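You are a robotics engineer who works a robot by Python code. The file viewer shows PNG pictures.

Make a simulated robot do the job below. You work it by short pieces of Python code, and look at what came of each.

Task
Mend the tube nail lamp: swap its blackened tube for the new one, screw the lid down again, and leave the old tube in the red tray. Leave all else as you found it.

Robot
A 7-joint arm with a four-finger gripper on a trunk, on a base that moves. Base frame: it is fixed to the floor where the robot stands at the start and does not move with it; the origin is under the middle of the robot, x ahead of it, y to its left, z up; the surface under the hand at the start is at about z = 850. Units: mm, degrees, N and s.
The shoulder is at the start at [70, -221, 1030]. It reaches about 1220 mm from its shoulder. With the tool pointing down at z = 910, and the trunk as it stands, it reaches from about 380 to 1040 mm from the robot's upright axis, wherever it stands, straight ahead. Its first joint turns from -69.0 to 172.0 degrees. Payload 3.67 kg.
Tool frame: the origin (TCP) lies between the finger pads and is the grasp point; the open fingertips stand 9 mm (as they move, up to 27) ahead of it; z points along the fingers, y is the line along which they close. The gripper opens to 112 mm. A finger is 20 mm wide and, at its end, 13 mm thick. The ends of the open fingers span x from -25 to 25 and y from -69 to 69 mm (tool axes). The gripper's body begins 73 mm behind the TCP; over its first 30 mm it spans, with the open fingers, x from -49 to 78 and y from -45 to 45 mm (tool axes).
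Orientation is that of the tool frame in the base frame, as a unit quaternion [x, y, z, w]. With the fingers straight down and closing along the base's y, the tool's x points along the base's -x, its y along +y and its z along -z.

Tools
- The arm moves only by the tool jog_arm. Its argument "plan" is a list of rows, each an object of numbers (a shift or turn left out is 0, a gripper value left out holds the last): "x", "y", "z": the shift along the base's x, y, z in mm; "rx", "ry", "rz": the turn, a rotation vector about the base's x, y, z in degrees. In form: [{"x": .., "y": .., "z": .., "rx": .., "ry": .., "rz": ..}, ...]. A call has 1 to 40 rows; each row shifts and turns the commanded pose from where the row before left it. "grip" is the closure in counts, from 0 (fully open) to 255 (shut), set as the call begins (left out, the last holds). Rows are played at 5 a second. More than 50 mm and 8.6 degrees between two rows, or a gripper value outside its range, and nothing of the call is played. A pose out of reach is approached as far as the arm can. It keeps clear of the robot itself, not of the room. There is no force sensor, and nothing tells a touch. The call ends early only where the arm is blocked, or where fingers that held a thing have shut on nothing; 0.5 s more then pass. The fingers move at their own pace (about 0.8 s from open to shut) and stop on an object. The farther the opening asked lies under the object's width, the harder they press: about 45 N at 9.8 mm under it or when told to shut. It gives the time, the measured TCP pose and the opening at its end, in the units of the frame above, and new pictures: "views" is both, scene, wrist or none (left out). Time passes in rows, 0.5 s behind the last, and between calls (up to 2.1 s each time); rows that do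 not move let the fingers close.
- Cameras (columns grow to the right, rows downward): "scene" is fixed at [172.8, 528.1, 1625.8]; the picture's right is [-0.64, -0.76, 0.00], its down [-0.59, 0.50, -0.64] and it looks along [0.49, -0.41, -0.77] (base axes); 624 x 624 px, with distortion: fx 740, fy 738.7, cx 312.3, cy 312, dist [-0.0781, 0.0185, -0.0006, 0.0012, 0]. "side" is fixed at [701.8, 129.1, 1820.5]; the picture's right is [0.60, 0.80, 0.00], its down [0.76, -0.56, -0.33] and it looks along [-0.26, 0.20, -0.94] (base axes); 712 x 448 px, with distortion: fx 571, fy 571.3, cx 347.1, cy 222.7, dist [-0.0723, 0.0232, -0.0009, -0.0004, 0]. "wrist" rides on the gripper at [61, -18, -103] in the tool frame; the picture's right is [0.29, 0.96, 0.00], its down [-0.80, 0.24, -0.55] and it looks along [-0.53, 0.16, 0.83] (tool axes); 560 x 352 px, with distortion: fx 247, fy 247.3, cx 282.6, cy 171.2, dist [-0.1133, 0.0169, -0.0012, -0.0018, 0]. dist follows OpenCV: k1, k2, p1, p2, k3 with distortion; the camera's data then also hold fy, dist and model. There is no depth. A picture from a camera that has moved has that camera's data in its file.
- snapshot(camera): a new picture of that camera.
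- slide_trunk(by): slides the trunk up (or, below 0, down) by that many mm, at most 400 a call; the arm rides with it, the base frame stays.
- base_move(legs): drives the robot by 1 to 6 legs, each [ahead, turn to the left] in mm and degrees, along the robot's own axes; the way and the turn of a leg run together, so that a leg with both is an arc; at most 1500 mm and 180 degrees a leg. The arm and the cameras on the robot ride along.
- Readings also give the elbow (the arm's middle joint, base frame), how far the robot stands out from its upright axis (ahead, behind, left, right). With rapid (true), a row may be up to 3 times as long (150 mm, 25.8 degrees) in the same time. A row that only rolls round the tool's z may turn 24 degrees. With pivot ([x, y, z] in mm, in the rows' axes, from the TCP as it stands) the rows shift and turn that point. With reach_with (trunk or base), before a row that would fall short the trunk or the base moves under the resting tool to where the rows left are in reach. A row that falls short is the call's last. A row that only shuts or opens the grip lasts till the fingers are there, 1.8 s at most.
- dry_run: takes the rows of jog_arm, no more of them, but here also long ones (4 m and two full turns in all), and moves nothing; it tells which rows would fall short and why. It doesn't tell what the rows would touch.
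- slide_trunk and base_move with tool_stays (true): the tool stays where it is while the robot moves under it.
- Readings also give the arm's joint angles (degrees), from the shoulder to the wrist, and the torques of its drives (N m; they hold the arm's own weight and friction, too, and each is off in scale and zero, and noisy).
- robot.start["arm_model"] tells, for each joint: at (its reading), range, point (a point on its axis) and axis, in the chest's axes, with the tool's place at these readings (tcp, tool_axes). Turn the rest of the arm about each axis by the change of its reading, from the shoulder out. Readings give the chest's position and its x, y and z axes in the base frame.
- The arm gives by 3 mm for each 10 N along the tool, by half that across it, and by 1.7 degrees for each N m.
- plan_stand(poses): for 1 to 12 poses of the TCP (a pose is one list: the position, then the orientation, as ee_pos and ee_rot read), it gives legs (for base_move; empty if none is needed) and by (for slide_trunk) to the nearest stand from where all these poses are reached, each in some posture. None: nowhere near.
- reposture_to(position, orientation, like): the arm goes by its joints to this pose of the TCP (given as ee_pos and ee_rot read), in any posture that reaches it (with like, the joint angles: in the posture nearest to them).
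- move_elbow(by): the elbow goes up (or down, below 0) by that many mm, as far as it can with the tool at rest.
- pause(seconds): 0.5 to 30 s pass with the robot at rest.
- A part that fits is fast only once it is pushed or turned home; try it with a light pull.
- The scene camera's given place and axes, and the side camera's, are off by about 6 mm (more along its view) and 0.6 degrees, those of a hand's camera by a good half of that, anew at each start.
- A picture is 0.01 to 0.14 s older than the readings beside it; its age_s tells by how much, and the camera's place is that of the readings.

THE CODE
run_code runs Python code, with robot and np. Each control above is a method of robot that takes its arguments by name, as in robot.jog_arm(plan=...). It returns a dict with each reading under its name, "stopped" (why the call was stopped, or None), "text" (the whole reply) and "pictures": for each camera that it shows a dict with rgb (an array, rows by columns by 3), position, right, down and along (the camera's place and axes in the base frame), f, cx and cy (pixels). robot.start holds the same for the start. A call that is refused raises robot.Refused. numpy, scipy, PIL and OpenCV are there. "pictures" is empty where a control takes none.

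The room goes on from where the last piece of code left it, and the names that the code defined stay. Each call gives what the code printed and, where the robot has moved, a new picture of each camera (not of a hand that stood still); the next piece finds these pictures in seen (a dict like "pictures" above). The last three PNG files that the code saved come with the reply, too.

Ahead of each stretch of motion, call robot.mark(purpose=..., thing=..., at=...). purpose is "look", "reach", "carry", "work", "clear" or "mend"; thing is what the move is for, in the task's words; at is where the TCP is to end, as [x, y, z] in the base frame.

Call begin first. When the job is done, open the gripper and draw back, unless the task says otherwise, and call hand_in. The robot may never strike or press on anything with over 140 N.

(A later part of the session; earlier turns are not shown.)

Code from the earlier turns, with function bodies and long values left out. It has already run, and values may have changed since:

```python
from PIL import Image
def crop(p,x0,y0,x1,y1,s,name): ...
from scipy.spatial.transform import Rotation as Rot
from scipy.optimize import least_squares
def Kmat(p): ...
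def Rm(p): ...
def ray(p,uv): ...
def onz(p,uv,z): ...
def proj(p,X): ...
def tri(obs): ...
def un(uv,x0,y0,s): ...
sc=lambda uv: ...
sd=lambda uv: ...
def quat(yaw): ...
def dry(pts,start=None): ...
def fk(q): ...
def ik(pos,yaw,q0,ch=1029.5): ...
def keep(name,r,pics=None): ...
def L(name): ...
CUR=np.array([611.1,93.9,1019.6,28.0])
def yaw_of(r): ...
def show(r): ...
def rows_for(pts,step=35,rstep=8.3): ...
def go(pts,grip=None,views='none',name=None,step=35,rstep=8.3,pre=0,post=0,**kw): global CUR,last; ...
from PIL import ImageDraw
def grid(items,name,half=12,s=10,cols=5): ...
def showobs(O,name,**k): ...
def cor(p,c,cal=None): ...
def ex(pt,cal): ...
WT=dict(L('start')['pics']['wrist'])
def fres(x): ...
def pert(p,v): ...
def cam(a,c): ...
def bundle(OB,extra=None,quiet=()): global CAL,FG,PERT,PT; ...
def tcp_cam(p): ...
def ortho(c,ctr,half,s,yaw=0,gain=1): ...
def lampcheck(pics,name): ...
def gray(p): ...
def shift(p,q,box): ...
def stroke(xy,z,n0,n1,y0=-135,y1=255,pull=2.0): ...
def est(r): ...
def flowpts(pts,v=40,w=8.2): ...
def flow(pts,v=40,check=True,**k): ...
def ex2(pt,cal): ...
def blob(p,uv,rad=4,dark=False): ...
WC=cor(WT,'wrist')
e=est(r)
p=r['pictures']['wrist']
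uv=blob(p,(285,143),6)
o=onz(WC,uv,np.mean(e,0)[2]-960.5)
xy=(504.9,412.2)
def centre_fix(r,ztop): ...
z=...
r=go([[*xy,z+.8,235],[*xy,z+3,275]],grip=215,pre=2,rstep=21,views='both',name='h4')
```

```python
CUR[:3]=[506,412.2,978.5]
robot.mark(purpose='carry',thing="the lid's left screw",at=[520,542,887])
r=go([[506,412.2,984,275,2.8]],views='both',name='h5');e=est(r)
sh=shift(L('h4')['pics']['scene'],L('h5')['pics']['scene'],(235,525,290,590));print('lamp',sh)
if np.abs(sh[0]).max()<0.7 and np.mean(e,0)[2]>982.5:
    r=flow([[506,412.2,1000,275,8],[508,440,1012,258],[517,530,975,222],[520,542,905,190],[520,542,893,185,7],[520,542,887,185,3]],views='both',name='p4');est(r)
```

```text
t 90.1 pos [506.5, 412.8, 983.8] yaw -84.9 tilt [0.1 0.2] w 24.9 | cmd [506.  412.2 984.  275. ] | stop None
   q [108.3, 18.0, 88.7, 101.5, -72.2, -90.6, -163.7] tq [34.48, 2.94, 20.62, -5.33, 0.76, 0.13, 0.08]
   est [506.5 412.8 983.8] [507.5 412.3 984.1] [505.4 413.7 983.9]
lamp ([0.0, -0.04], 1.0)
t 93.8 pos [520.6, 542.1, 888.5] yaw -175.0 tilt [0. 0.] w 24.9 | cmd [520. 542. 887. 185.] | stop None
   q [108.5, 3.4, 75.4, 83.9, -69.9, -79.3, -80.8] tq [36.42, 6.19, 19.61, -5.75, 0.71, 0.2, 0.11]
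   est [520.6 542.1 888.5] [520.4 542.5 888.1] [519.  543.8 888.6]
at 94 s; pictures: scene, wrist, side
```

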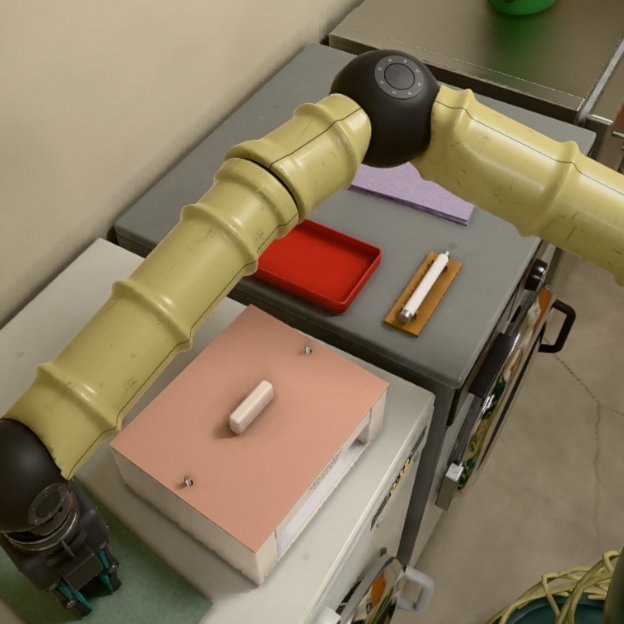

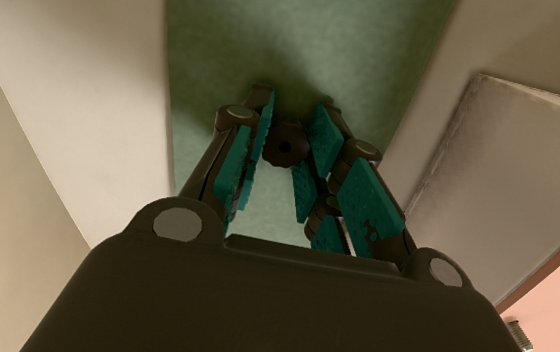

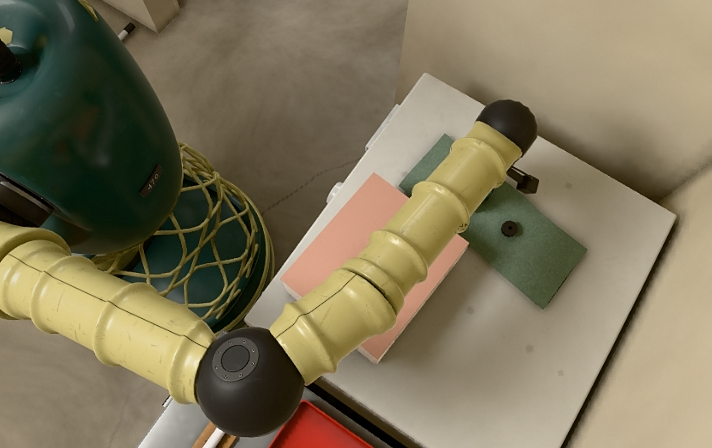

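```python
keep('p4',r,dict(seen))
a=blob(seen['scene'],(35,523),4,True);b=blob(seen['side'],(510,227),3,True);print(a,b,tri([(cam('p4','scene'),a),(cam('p4','side'),b)]))
print(onz(WC,(284.2,146.7),12.4))
grid([('R',seen['scene'],(308,350)),('L',seen['scene'],(188,482)),('w',seen['wrist'],(520,330)),('n',seen['scene'],(92,590))],'a.png',half=22,s=11,cols=2)
```

```text
[ 34.  527.8] [509.6 227.5] (array([607.7, 560.5, 865.8]), [0.6, 0.6])
[-0.5 -0.  12.4]
at 94 s; pictures: a.png
```

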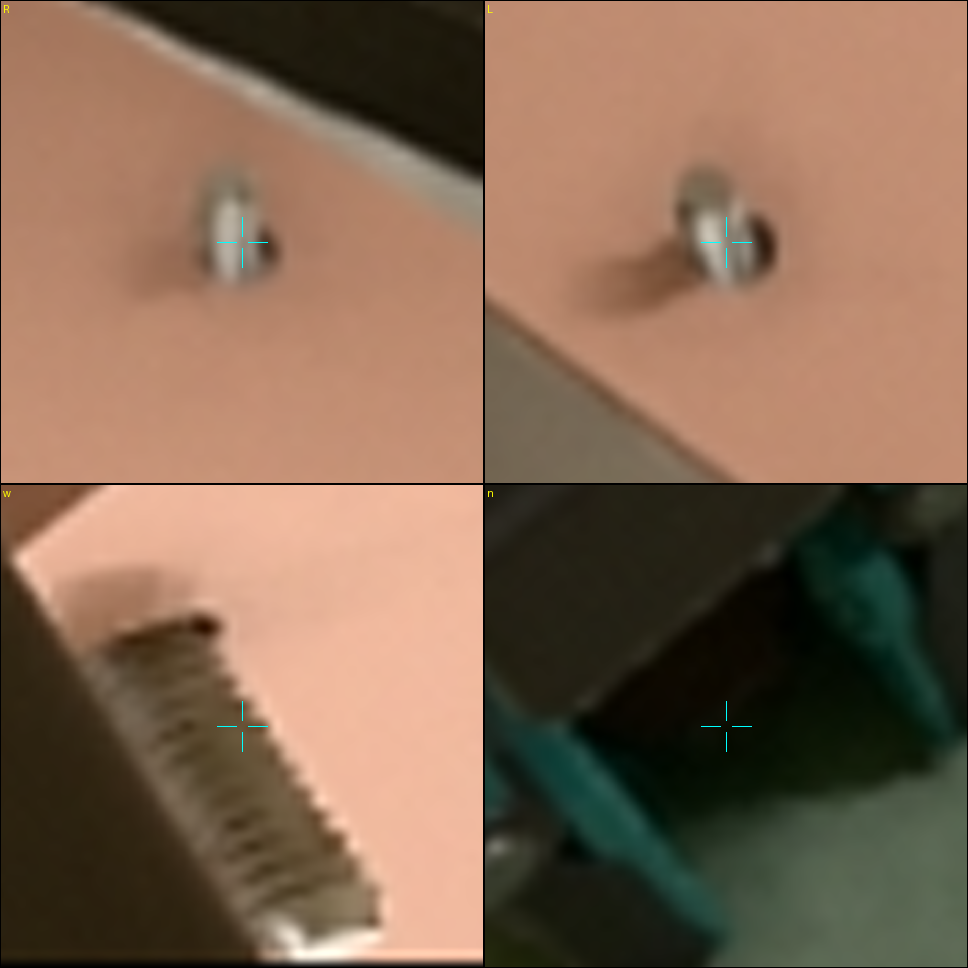

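```python
a=blob(L('h5')['pics']['scene'],(35,522),4,True);print(a,b,tri([(cam('h5','scene'),a),(cam('p4','side'),b)]))
w3=np.array([286,124.8]);print(tri([(cam('h5','scene'),a),(cam('p4','side'),b),(cam('p3','wrist'),w3)]))
from scipy.ndimage import map_coordinates
LW,LL=196.3,236.8
def lidT(x):
    R=Rot.from_euler('ZYX',[x[3],x[4] if len(x)>4 else 0,x[5] if len(x)>5 else 0],degrees=True).as_matrix();return R,np.array(x[:3])
SIDES={'F':((1,-1),(1,1)),'L':((1,1),(-1,1)),'N':((-1,1),(-1,-1)),'R':((-1,-1),(1,-1))}
def lid_edges(c,x,sides='FLNR',rng=4,n=40):
    R,t=lidT(x);im=np.asarray(c['rgb']).astype(float);out=[];H,W=im.shape[:2]
    for sname in sides:
        A,B=[np.array([s[0]*LW/2,s[1]*LL/2,0]) for s in SIDES[sname]]
        for f in np.linspace(.04,.96,n):
            X=A+(B-A)*f
            if (R@X+t-c['position'])@c['along']<25: continue
            u0,u1,u2=proj(c,[R@X+t,R@(X+(B-A)*.005)+t,R@(X*1.01)+t])
            if not(rng+4<u0[0]<W-rng-5 and rng+4<u0[1]<H-rng-5): continue
            d=(u1-u0)/np.linalg.norm(u1-u0);nn=np.array([-d[1],d[0]]);nn*=np.sign(nn@(u2-u0))
            s=np.arange(-rng-3,rng+3.01,.25)
            pr=np.mean([np.stack([map_coordinates(im[...,k],[u0[1]+s*nn[1]+j*d[1],u0[0]+s*nn[0]+j*d[0]],order=1) for k in range(3)],1) for j in(-1,0,1)],0)
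            ci,co=pr[:5].mean(0),pr[-5:].mean(0)
            islid=lambda q:1.18<q[0]/max(q[1],1)<1.9 and q[0]>95 and q[1]/max(q[2],1)<1.75
            if not islid(ci) or islid(co) or np.linalg.norm(ci-co)<20: continue
            g=np.linalg.norm(np.diff(pr,axis=0),axis=1);sm=(s[1:]+s[:-1])/2
            g=np.convolve(g,np.ones(3)/3,'same');k=np.argmax(g>.5*g.max())
            while k+1<len(g) and g[k+1]>=g[k]:k+=1
            m=slice(max(0,k-4),k+5);e=(g[m]**2*sm[m]).sum()/(g[m]**2).sum()
            if abs(e)<rng: out.append((sname,u0+e*nn))
    return out
def lid_fit(cs,x0,free=(0,1,3),rngs=(5,2.5),dims=False,name=None):
    x=np.r_[x0,np.zeros(6-len(x0)),LW,LL].astype(float);free=list(free)+([6,7] if dims else [])
    for rng in rngs:
        E=[]
        for c,sides in cs: E+=[(sn,*ray(c,uv),c['f'],uv,id(c)) for sn,uv in lid_edges(c,x[:6],sides,rng)]
        def f(v):
            y=x.copy();y[free]=v;R,t=lidT(y[:6]);res=[]
            for sn,o,d,ff,uv,_ in E:
                A,B=[R@np.array([s[0]*y[6]/2,s[1]*y[7]/2,0])+t for s in SIDES[sn]];nrm=np.cross(A-o,B-o);res.append(ff*d@nrm/np.linalg.norm(nrm))
            return np.array(res)
        s=least_squares(f,x[free],loss='cauchy',f_scale=.4);x[free]=s.x
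    print('lid',np.round(x,2).tolist(),[{sn:(len(q),round(float(np.median(q)),2)) for sn in 'FLNR' for q in [[r_ for e,r_ in zip(E,s.fun) if e[0]==sn and e[5]==id(c)]] if q} for c,_ in cs])
    return x
x0=[529.5,316,946.2,14.3]
for n in('start','p4'):
    for c in('scene','side'): lid_fit([(cam(n,c),'FLNR')],x0,dims=True)
lid_fit([(cam('h5','wrist'),'FLNR')],[529.5,314,946.2,14],dims=False)
print([onz(cam('p4','scene'),uv,960.5) for uv in((308-14/11,350-52/11),(188-23/11,482-57/11))])
```

```text
[ 34.7 523. ] [509.6 227.5] (array([608.3, 557.2, 872.7]), [0.4, 0.4])
(array([609.1, 556.9, 871.1]), [0.8, 1.3, 1.5])
lid [529.92, 315.98, 946.2, 14.23, 0.0, 0.0, 197.65, 237.43] [{'F': (40, -0.01), 'L': (34, -0.01), 'N': (40, -0.06), 'R': (29, 0.16)}]
lid [529.95, 316.55, 946.2, 14.33, 0.0, 0.0, 198.47, 237.84] [{'F': (40, -0.02), 'L': (32, 0.01), 'N': (40, 0.02), 'R': (35, -0.01)}]
lid [529.41, 314.03, 946.2, 14.17, 0.0, 0.0, 198.21, 237.68] [{'F': (40, 0.02), 'L': (40, 0.0), 'N': (40, 0.04), 'R': (29, 0.08)}]
lid [530.26, 314.84, 946.2, 14.2, 0.0, 0.0, 199.51, 237.92] [{'F': (40, -0.01), 'L': (20, 0.01), 'N': (40, -0.0), 'R': (15, 0.01)}]
lid [529.68, 313.78, 946.2, 14.04, 0.0, 0.0, 196.3, 236.8] [{'F': (10, 0.11), 'L': (26, 0.0), 'N': (6, 1.16)}]
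[array([553.8, 218. , 960.5]), array([505.1, 414. , 960.5])]
at 94 s; pictures: none, as the robot has not moved
```

```python
LW,LL=197.6,237.3
CUR[:3]=[520,542.5,888.4]
r=go([[520,542.5,885.5,185,3]],views='wrist',name='p5');est(r)
robot.mark(purpose='clear',thing="the lid's left screw",at=[520,542.5,915])
r=go([[520,542.5,915,185,16]],grip=150,pre=1,views='both',name='p6');est(r)
robot.mark(purpose='reach',thing="the lid",at=[529.6,314.2,977])
r=flow([[520,535,985,160],[523,460,1022,135],[528,335,1022,108],[529.6,314.2,1002,104.15,20],[529.6,314.2,977,104.15,10]],views='both',name='l1');est(r)
x=lid_fit([(cam('l1','wrist'),'FLNR')],[529.6,314.2,946.2,14.15])
```

```text
t 94.3 pos [519.8, 542.4, 886.0] yaw -175.0 tilt [0. 0.] w 24.9 | cmd [520.  542.5 885.5 185. ] | stop None
   q [108.4, 3.4, 75.3, 84.0, -70.0, -79.0, -80.9] tq [34.58, 5.89, 17.84, -5.63, 0.62, 0.24, 0.08]
   est [519.8 542.4 886. ] [520.  542.6 886.1] [518.7 542.7 886.5]
t 96.3 pos [519.6, 541.7, 915.2] yaw -175.0 tilt [-0.   0.1] w 46.1 | cmd [520.  542.5 915.  185. ] | stop None
   q [109.8, 3.7, 76.6, 83.5, -68.7, -80.8, -81.4] tq [35.39, 6.36, 19.35, -6.91, 0.69, 0.2, 0.1]
   est [519.6 541.7 915.2] [520.8 541.5 914.8] [521.2 543.1 913.9]
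t 99.8 pos [530.9, 313.6, 976.9] yaw 104.2 tilt [ 0.  -0.2] w 46.1 | cmd [529.6 314.2 977.  104.2] | stop None
   q [127.6, 25.2, 66.3, 111.6, -59.7, -73.9, -1.5] tq [28.95, 0.41, 15.94, -7.96, 0.72, 0.32, 0.09]
   est [530.9 313.6 976.9] [530.1 314.  976.9] [530.2 312.9 974.5]
lid [530.87, 311.41, 946.2, 14.8, 0.0, 0.0, 197.6, 237.3] [{'F': (19, -0.58), 'L': (7, -0.02), 'N': (23, -0.29)}]
at 100 s; pictures: scene, wrist, side
```

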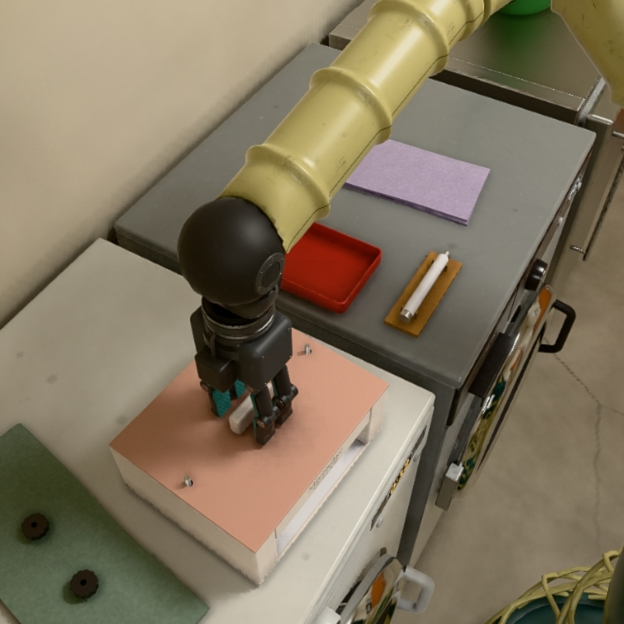

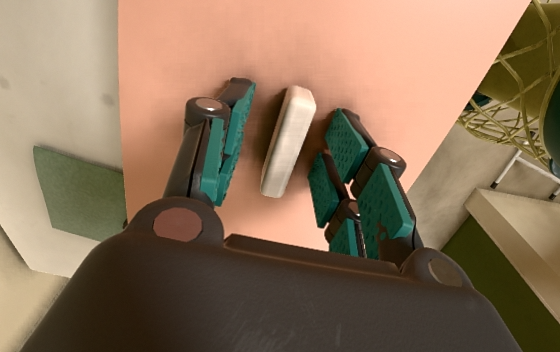

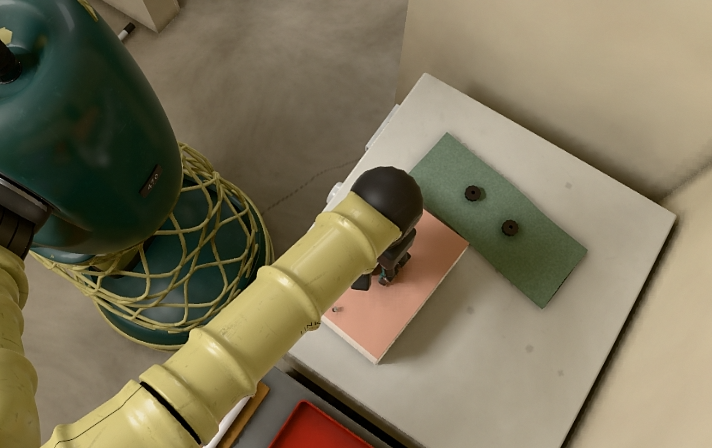

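```python
def wtool(n):
    c=cor(WT,'wrist');c['rgb']=L(n)['pics']['wrist']['rgb'];return c
def withgrid(im,half,s,stp=10):
    im=Image.fromarray(im);d=ImageDraw.Draw(im,'RGBA');n=im.size[0]
    for k in range(-int(half//stp),int(half//stp)+1):
        a=n/2+k*stp*s;col=(0,255,255,200 if k==0 else 60);d.line([a,0,a,n],fill=col);d.line([0,a,n,a],fill=col)
        d.text((a+2,2),str(-k*stp),fill=(255,255,0));d.text((2,a+2),str(-k*stp),fill=(255,255,0))
    return im
withgrid(ortho(wtool('l1'),[0,0,8],45,10),45,10).save('a.png')
```

```text
at 100 s; pictures: a.png
```

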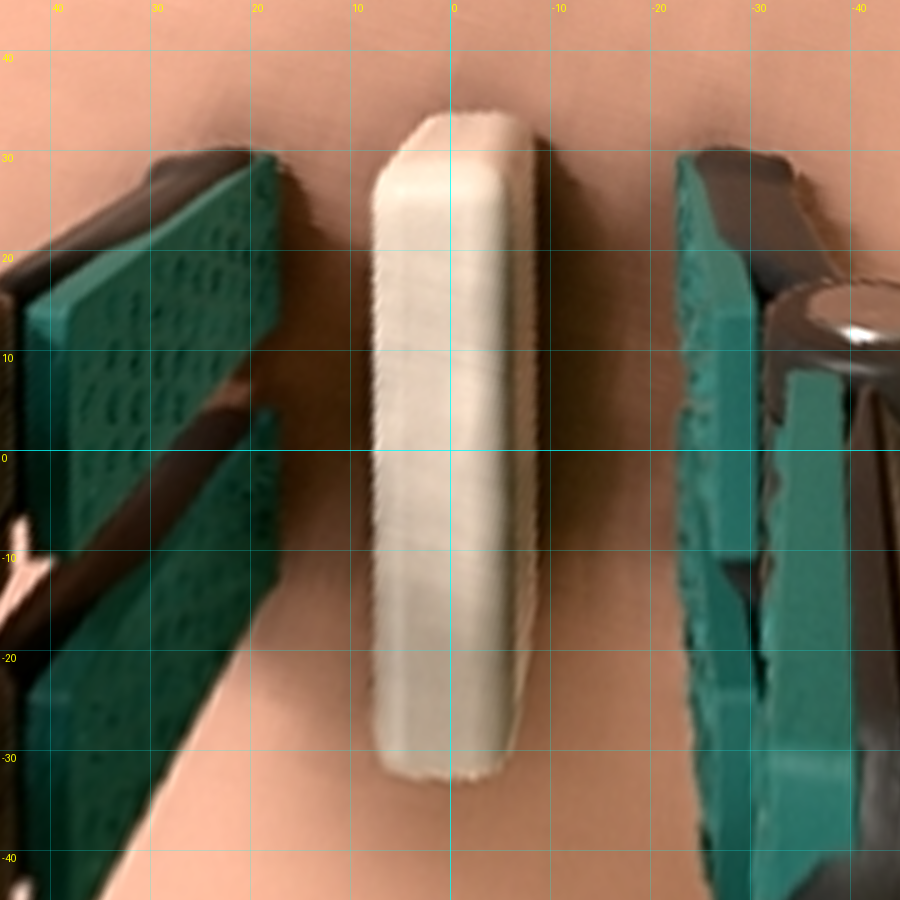

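```python
CUR[:3]=[530.5,313.4,976.3]
robot.mark(purpose='carry',thing="the lid",at=[770,362,882])
r=go([[529.6,314.0,976.3,104.15]],grip=255,post=2,views='both',name='l2');est(r)
r=go([[529.6,314.0,996,104.15,5],[529.6,314.0,1030,104.15,17]],views='both',name='l3');est(r)
```

```text
t 100.5 pos [530.6, 314.2, 977.7] yaw 104.2 tilt [ 0. -0.] w 13.8 | cmd [529.6 314.  976.3 104.2] | stop None
   q [127.8, 25.1, 66.2, 111.6, -59.7, -73.8, -1.3] tq [27.39, -1.5, 16.33, -5.99, 1.14, 0.52, 0.05]
   est [530.6 314.2 977.7] [530.2 314.4 977.8] [530.8 314.4 976.2]
t 102.8 pos [528.0, 314.9, 1031.6] yaw 104.2 tilt [ 0. -0.] w 13.8 | cmd [ 529.6  314.  1030.   104.2] | stop None
   q [130.4, 25.4, 68.5, 109.2, -56.0, -77.8, -3.1] tq [30.38, 0.2, 17.81, -10.9, 0.59, 0.3, 0.09]
   est [ 528.   314.9 1031.6] [ 529.2  314.9 1030.6] [ 527.7  314.5 1029.7]
at 103 s; pictures: scene, wrist, side
```

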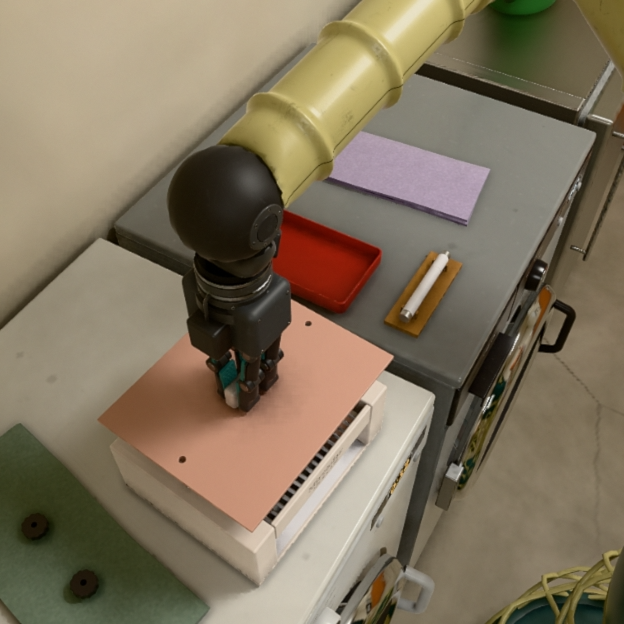

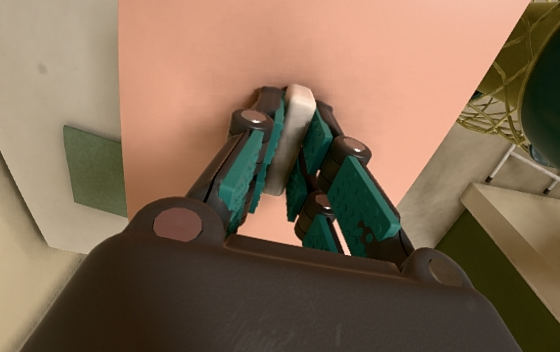

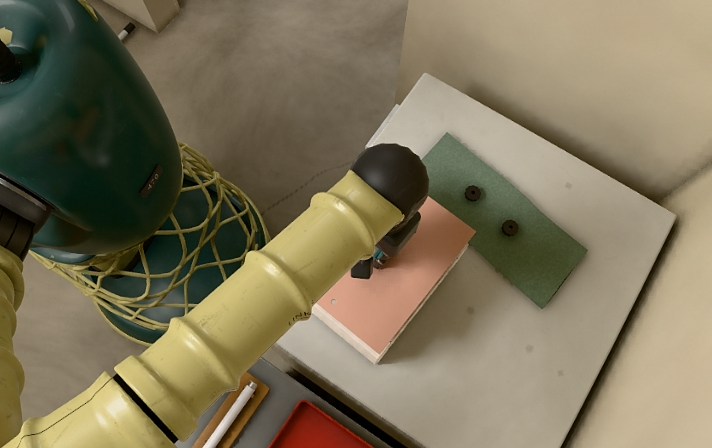

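```python
CUR[:3]=[528.3,314.8,1030.4]
r=flow([[640,335,1028,104.15],[760,356,985,104.15],[772,358,905,104.15,30],[772,358,890,104.15,8],[772,358,883.5,104.15,3]],views='both',name='l4');est(r)
```

```text
t 105.6 pos [774.2, 358.4, 883.7] yaw 104.2 tilt [ 0. -0.] w 13.8 | cmd [772.  358.  883.5 104.2] | stop None
   q [113.7, 22.3, 61.1, 82.1, -64.8, -75.2, -25.3] tq [39.57, -0.14, 18.97, -8.34, 0.55, 0.19, 0.21]
   est [774.2 358.4 883.7] [773.1 357.3 883. ] [772.1 357.  882.7]
at 106 s; pictures: scene, wrist, side
```

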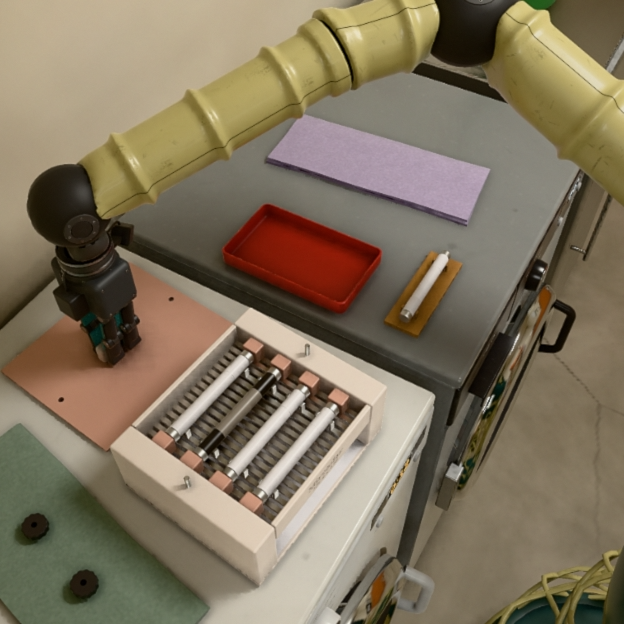

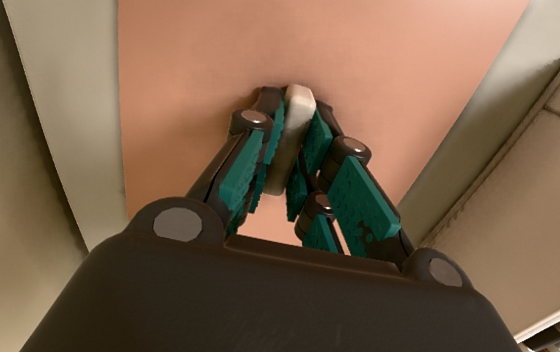

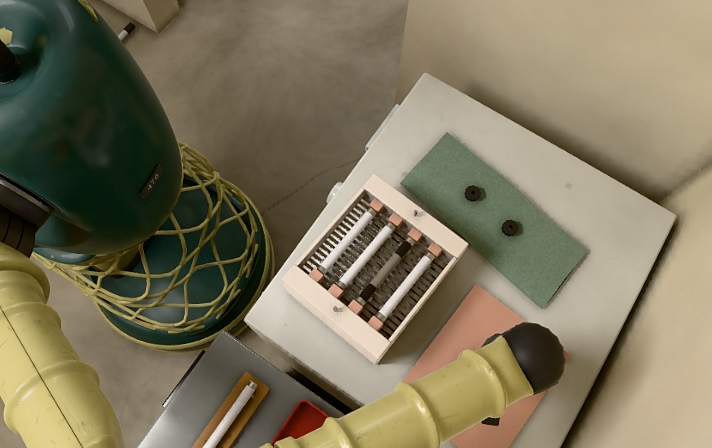

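```python
def avgsnap(c,n=6):
    ps=[robot.snapshot(camera=c)['pictures'][c] for _ in range(n)];p=dict(ps[-1]);p['rgb']=np.mean([q['rgb'] for q in ps],0).round().astype('uint8');return p
keep('l4',r,dict(seen))
crop(seen['scene'],130,320,370,540,5,'a.png')
crop(seen['side'],285,180,465,350,6.5,'b.png')
print(r['time'])
lid_fit([(cam('l4','scene'),'FLNR'),(cam('l4','side'),'FLNR')],[773,357.5,852.5,14.15],free=(0,1,2,3))
```

```text
105.6
lid [772.82, 358.55, 854.14, 14.25, 0.0, 0.0, 197.6, 237.3] [{'F': (18, -0.11), 'L': (38, -0.03), 'N': (40, -1.12), 'R': (39, -0.1)}, {'F': (16, -0.96), 'L': (19, -0.08), 'N': (36, 0.09)}]
at 106 s; pictures: a.png, b.png
```

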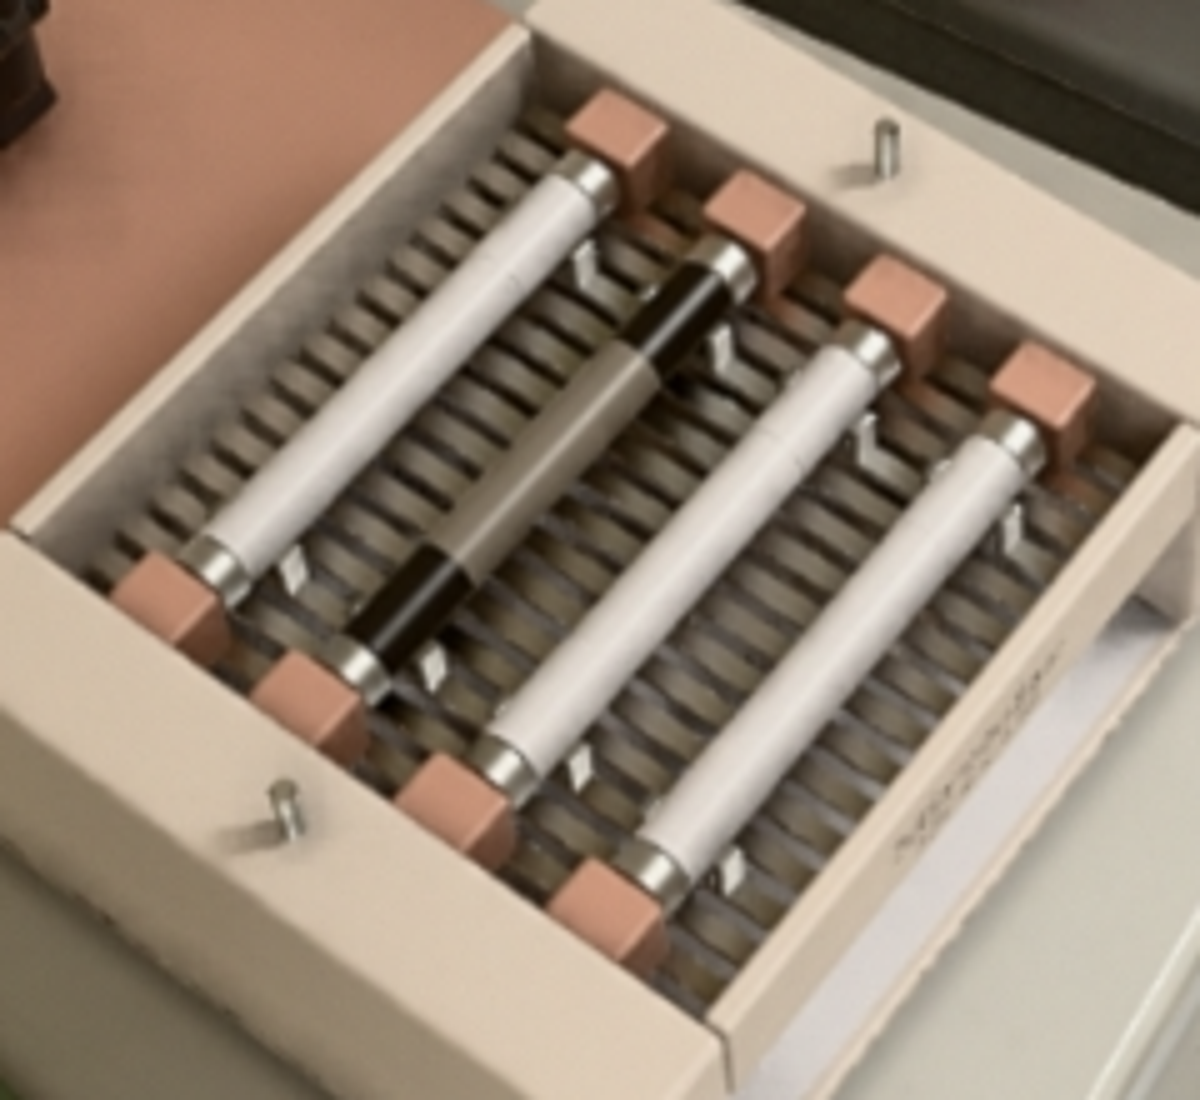

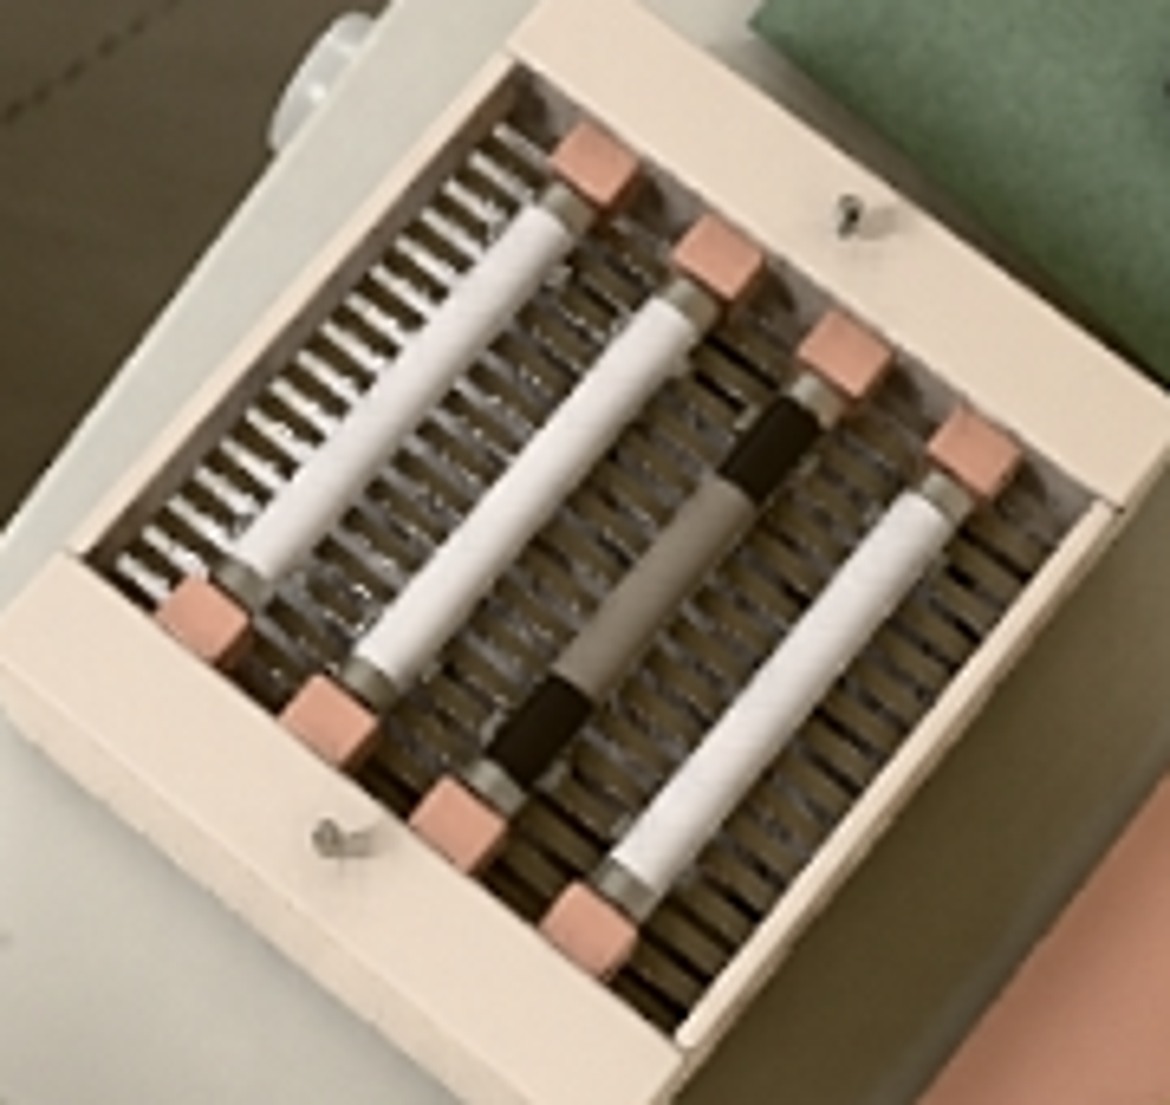

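```python
cs,cd=cam('l4','scene'),cam('l4','side')
A=lambda uv:un(uv,130,320,5);B=lambda uv:un(uv,285,180,6.5)
T={'bR4':((618,127),(588,928)),'bR3':((755,210),(458,824)),'bR2':((896,296),(328,721)),'bR1':((1044,384),(201,620)),
'bL4':((162,596),(973,452)),'bL3':((302,698),(843,355)),'bL2':((448,803),(718,259)),'bL1':((602,912),(594,165)),
'sR':((886,127),(325,838)),'sL':((283,790),(853,207)),
'tR':((711,279),(506,771)),'tL':((372,653),(802,410)),'tRb':((641,358),(570,688)),'tLb':((449,565),(735,490))}
LP={}
for k,(a,b) in T.items(): LP[k],e=tri([(cs,A(a)),(cd,B(b))]);print(k,LP[k],e)
ctr=(LP['sR']+LP['sL'])/2;d=LP['sL']-LP['sR'];print(ctr,np.linalg.norm(d),np.degrees(np.arctan2(-d[0],d[1])))
d=LP['bL3']-LP['bR3'];tc=(LP['bL3']+LP['bR3'])/2;print(tc,np.linalg.norm(d),np.degrees(np.arctan2(-d[0],d[1])))
zz=LP['tR'][2]
withgrid(ortho(cs,[tc[0],tc[1],zz],90,6,14.1),90,6).save('a.png');withgrid(ortho(cd,[tc[0],tc[1],zz],90,6,14.1),90,6).save('b.png')
```

```text
bR4 [606.4 255.4 939.3] [0.0, 0.0]
bR3 [567.8 245.5 938.6] [0.1, 0.1]
bR2 [529.  235.6 938.1] [0.2, 0.2]
bR1 [490.2 225.4 937.7] [0.2, 0.2]
bL4 [569.5 404.5 938.4] [0.4, 0.4]
bL3 [530.4 394.7 937.7] [0.7, 0.7]
bL2 [491.5 385.3 937.4] [0.6, 0.6]
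bL1 [452.5 375.5 936.9] [0.5, 0.5]
sR [555.2 216.3 958.1] [0.3, 0.3]
sL [505.3 414.  958.5] [0.1, 0.1]
tR [563.1 263.  932.4] [0.6, 0.6]
tL [533.7 377.5 932.3] [1.0, 1.0]
tRb [556.1 288.1 932.5] [0.4, 0.4]
tLb [540.4 351.8 932. ] [0.3, 0.3]
[530.3 315.2 958.3] 203.91233402474006 14.173133237973854
[549.1 320.1 938.1] 153.84967830759584 14.079929029008582
at 106 s; pictures: a.png, b.png
```

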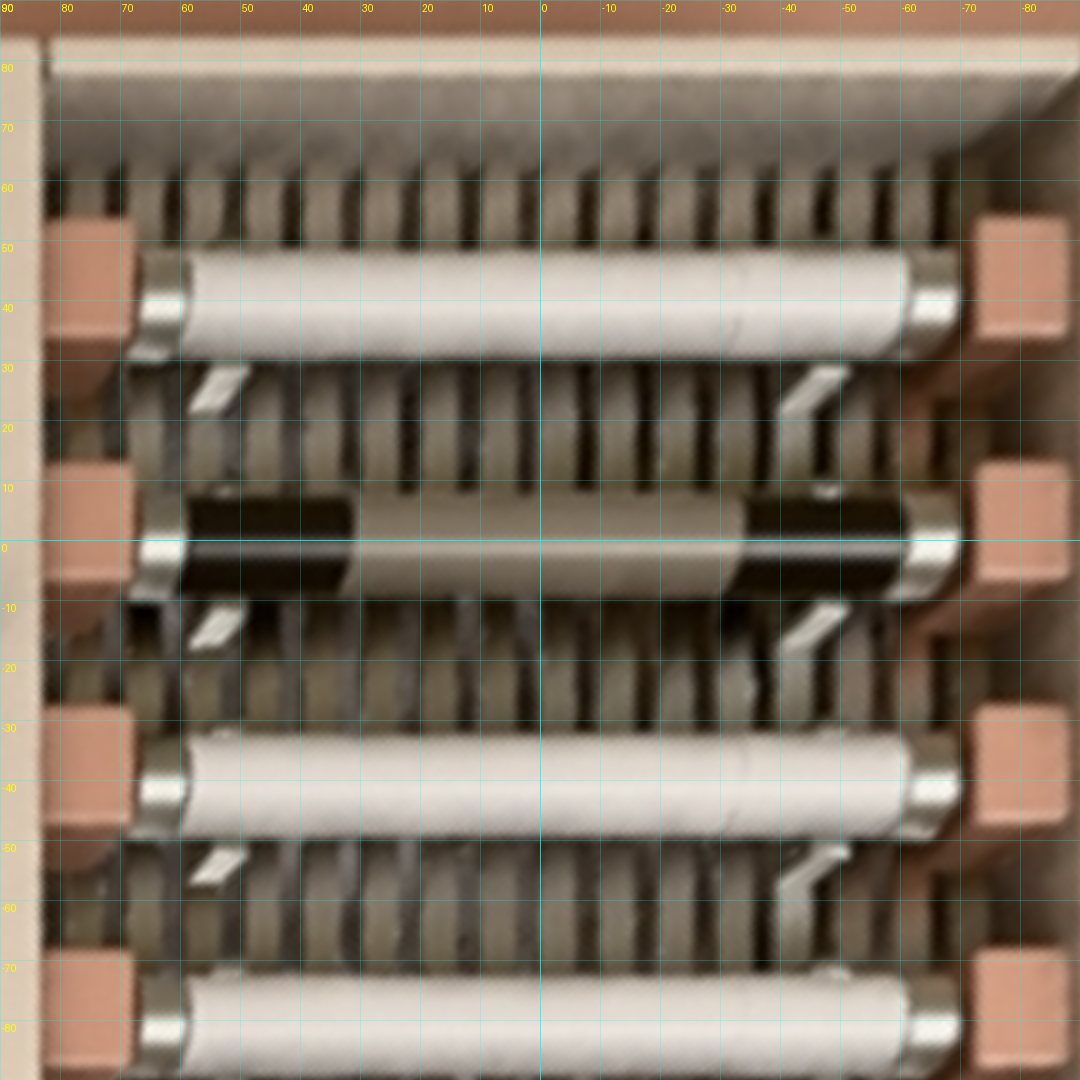

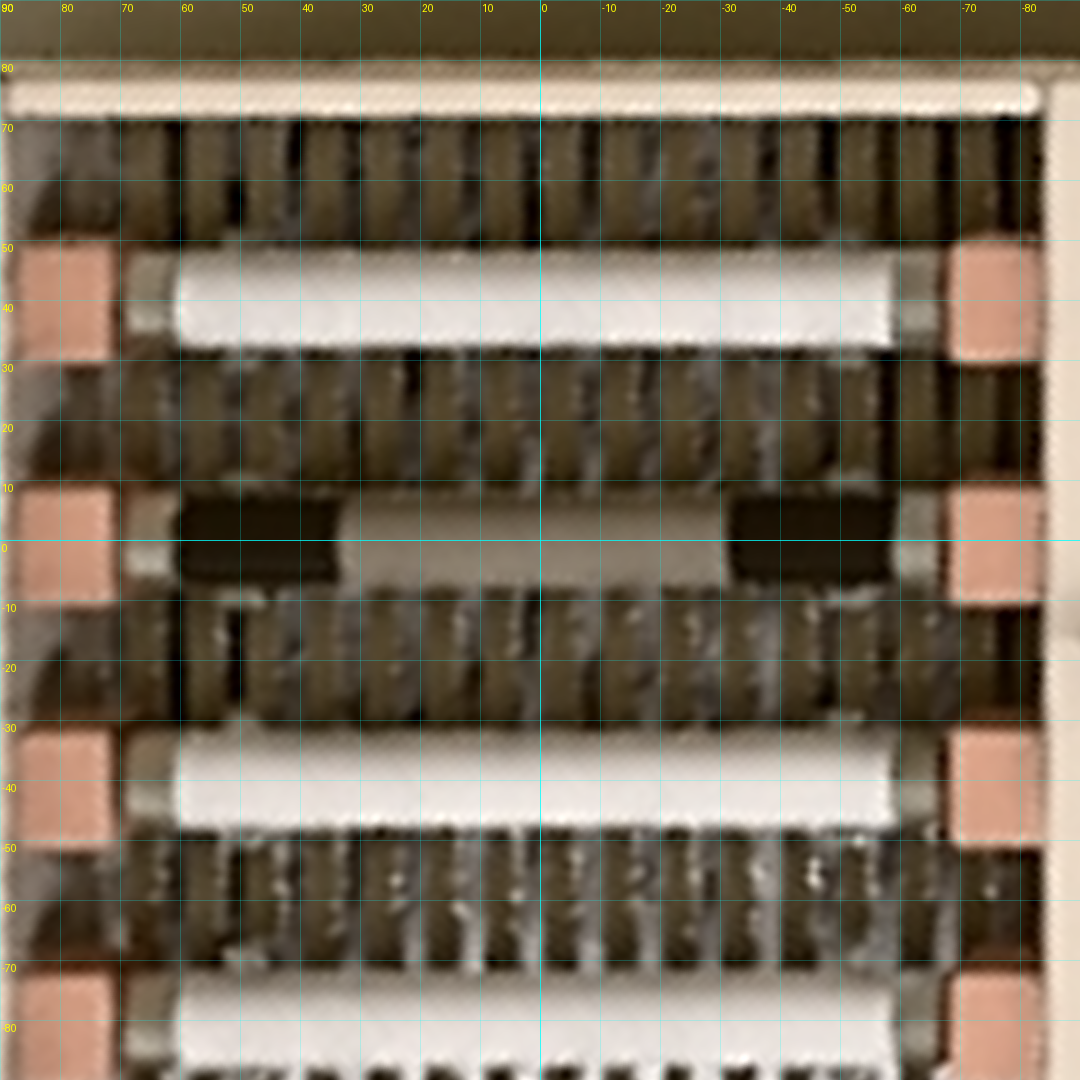

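```python
CUR[:3]=[772.8,357.6,883.2]
robot.mark(purpose='clear',thing="the lid",at=[772.8,357.6,920])
r=go([[772.8,357.6,920,104.15,19]],grip=192,pre=1,views='both',name='l5');est(r)
robot.mark(purpose='reach',thing="the blackened tube",at=[548.6,320.1,953])
r=flow([[745,353,988,104.15],[640,336,1010,104.15],[552,321,1003,104.15,30],[548.6,320.1,985,104.15,15]],views='both',name='t1');est(r)
crop(r['pictures']['wrist'],100,0,500,260,3,'a.png')
```

```text
t 106.9 pos [772.8, 356.0, 921.1] yaw 104.2 tilt [-0.1  0.1] w 27.6 | cmd [772.8 357.6 920.  104.2] | stop None
   q [115.5, 22.4, 62.5, 81.3, -63.6, -77.9, -25.9] tq [37.87, -0.89, 18.37, -8.04, 0.66, 0.02, 0.09]
   est [772.8 356.  921.1] [772.5 357.8 921.8] [772.6 358.  919.8]
t 109.2 pos [547.6, 320.6, 986.8] yaw 104.2 tilt [-0.1 -0.1] w 27.6 | cmd [548.6 320.1 985.  104.2] | stop None
   q [127.6, 24.9, 66.1, 109.0, -59.2, -74.9, -3.7] tq [30.54, 0.8, 17.65, -9.15, 0.71, 0.11, 0.15]
   est [547.6 320.6 986.8] [547.5 321.1 985.9] [547.6 321.3 984.9]
at 109 s; pictures: scene, wrist, side, a.png
```

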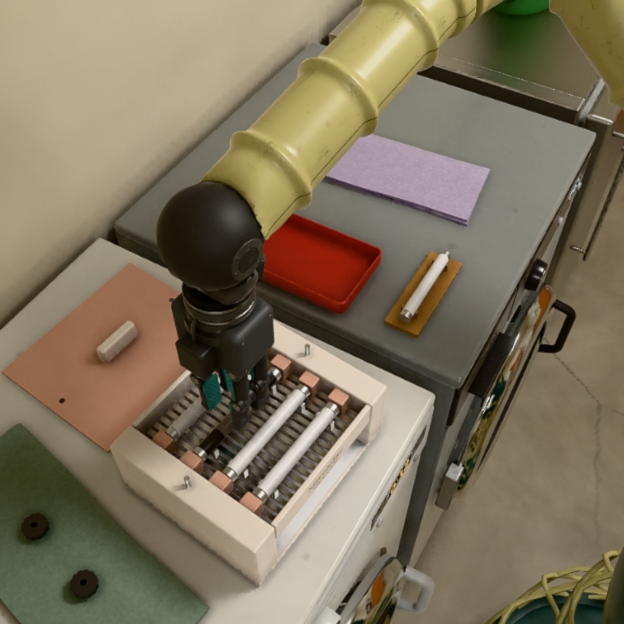

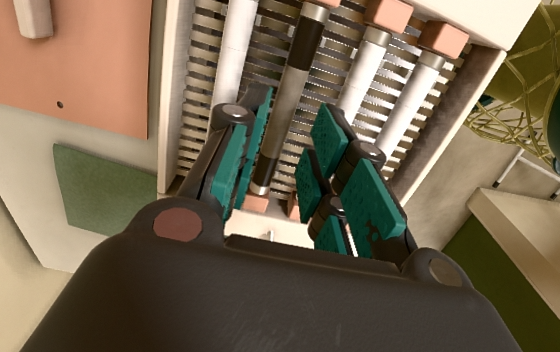

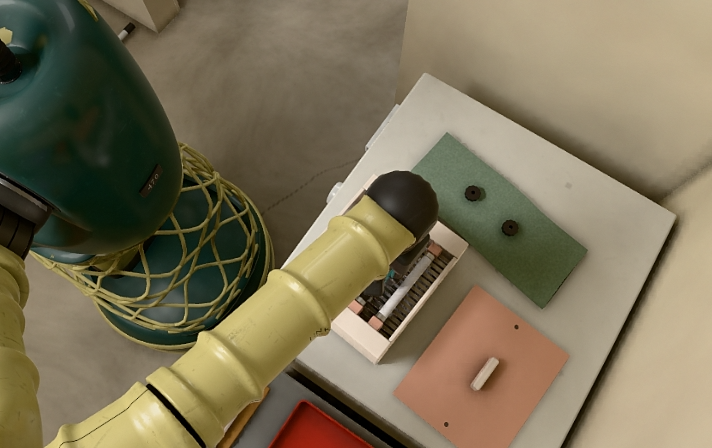

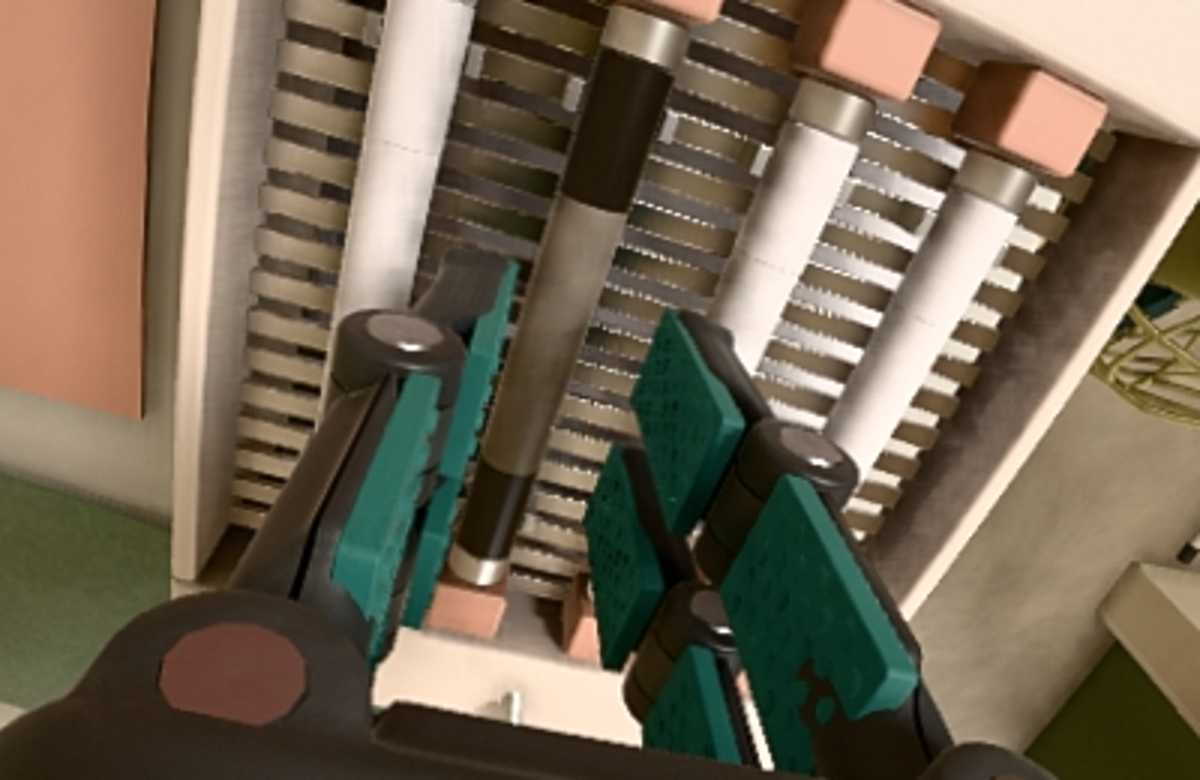

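```python
cw=cam('t1','wrist');Wp=lambda uv:un(uv,100,0,3)
for k,uv in{'bR2':(878,42),'bR1':(1042,118),'bL3':(462,611)}.items():
    print(k,tri([(cs,A(T[k][0])),(cd,B(T[k][1])),(cw,Wp(uv))]),tri([(cs,A(T[k][0])),(cw,Wp(uv))]),onz(cw,Wp(uv),939))
withgrid(ortho(wtool('t1'),[0,0,985.5-932],90,6),90,6).save('a.png')
# grille: where it meets the far wall, and the near wall
u=np.array([np.cos(np.radians(14.1)),np.sin(np.radians(14.1)),0]);v=np.array([-u[1],u[0],0])
def onplane(c,uv,p0,n): o,d=ray(c,uv);return o+d*((p0-o)@n)/(d@n)
top=onz(cw,Wp((1175,143)),943.5);print(top,(top-ctr)@u,onplane(cw,Wp((1040,290)),top,u),onplane(cw,Wp((930,450)),top,u))
top=onz(cs,A((300,265)),943.5);print(top,(top-ctr)@u,onplane(cs,A((330,323)),top,u))
crop(L('t1')['pics']['wrist'],240,0,420,80,7,'b.png')
```

```text
bR2 (array([529.2, 235.4, 937.7]), [0.2, 0.4, 0.3]) (array([529.4, 235.3, 937.4]), [0.1, 0.1]) [529.9 235.6 939. ]
bR1 (array([490.7, 225.3, 936.2]), [0.4, 1.0, 0.9]) (array([491.2, 225. , 935.6]), [0.3, 0.3]) [493.3 226.3 939. ]
bL3 (array([530.9, 395. , 937.7]), [0.3, 1.2, 1.0]) (array([531.3, 395.5, 937.5]), [0.4, 0.4]) [532.1 394.6 939. ]
[468.7 213.7 943.5] -84.40010846425383 [459.9 249.  930.3] [448.6 293.9 926.8]
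[618.7 335.5 943.5] 90.73696739955841 [619.9 330.9 914.5]
at 109 s; pictures: a.png, b.png
```

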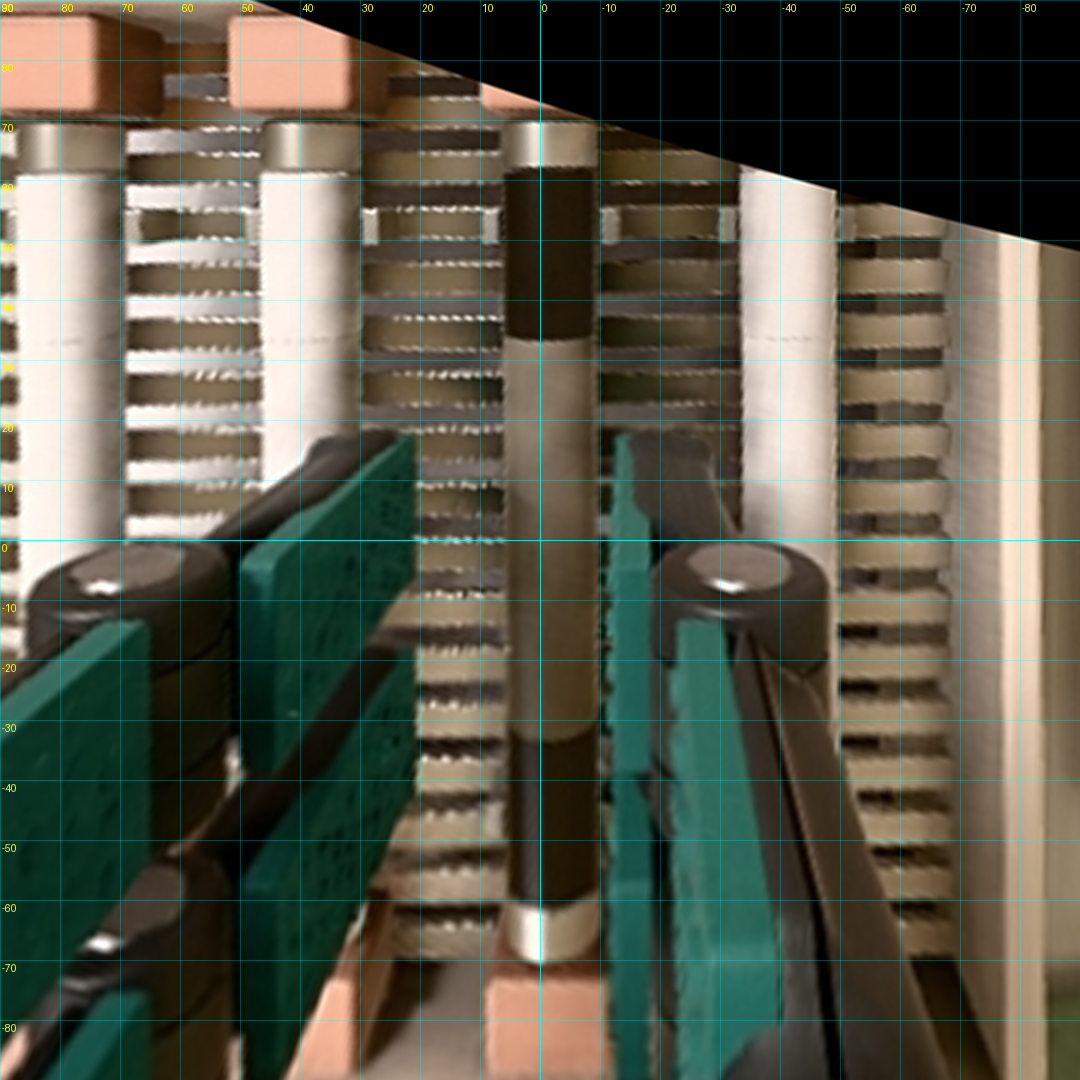

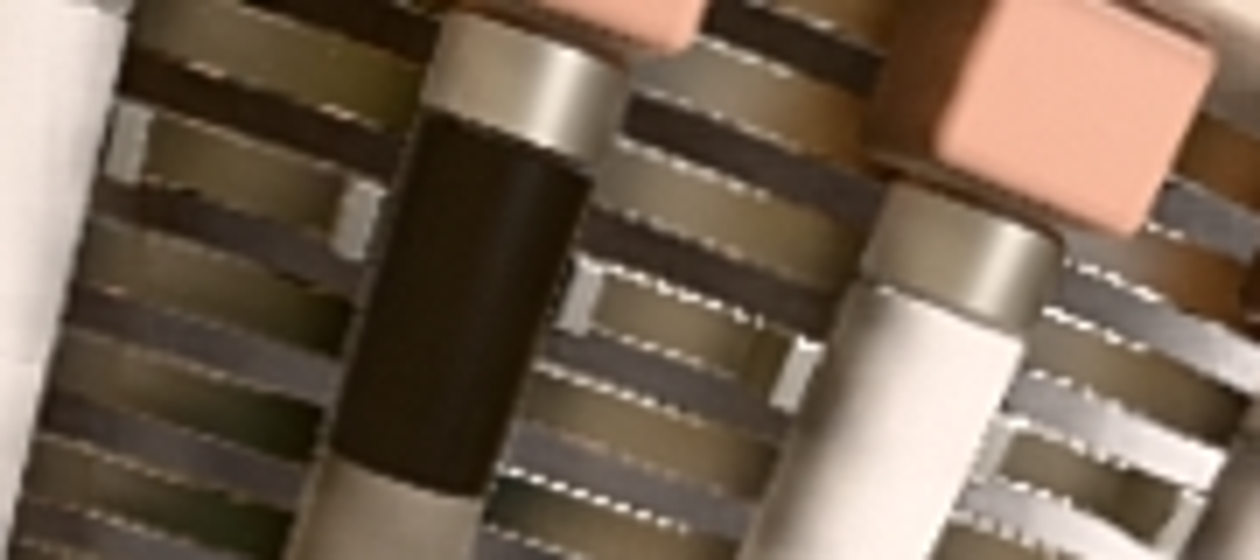

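```python
CUR[:3]=[547.6,321,985.6]
r=go([[549.0,320.9,965,104.15,11],[549.0,320.9,950,104.15,8]],views='both',name='t2');e=est(r)
withgrid(ortho(wtool('t2'),[0,0,np.mean(e,0)[2]-930],90,6),90,6).save('a.png')
```

```text
t 110.4 pos [550.1, 320.6, 950.7] yaw 104.2 tilt [-0.1 -0.1] w 27.6 | cmd [549.  320.9 950.  104.2] | stop None
   q [125.5, 24.8, 64.7, 110.2, -61.7, -72.5, -2.6] tq [31.02, 0.59, 18.23, -8.25, 0.71, 0.28, 0.1]
   est [550.1 320.6 950.7] [549.  320.6 949.8] [549.7 321.2 949.6]
at 110 s; pictures: scene, wrist, side, a.png
```

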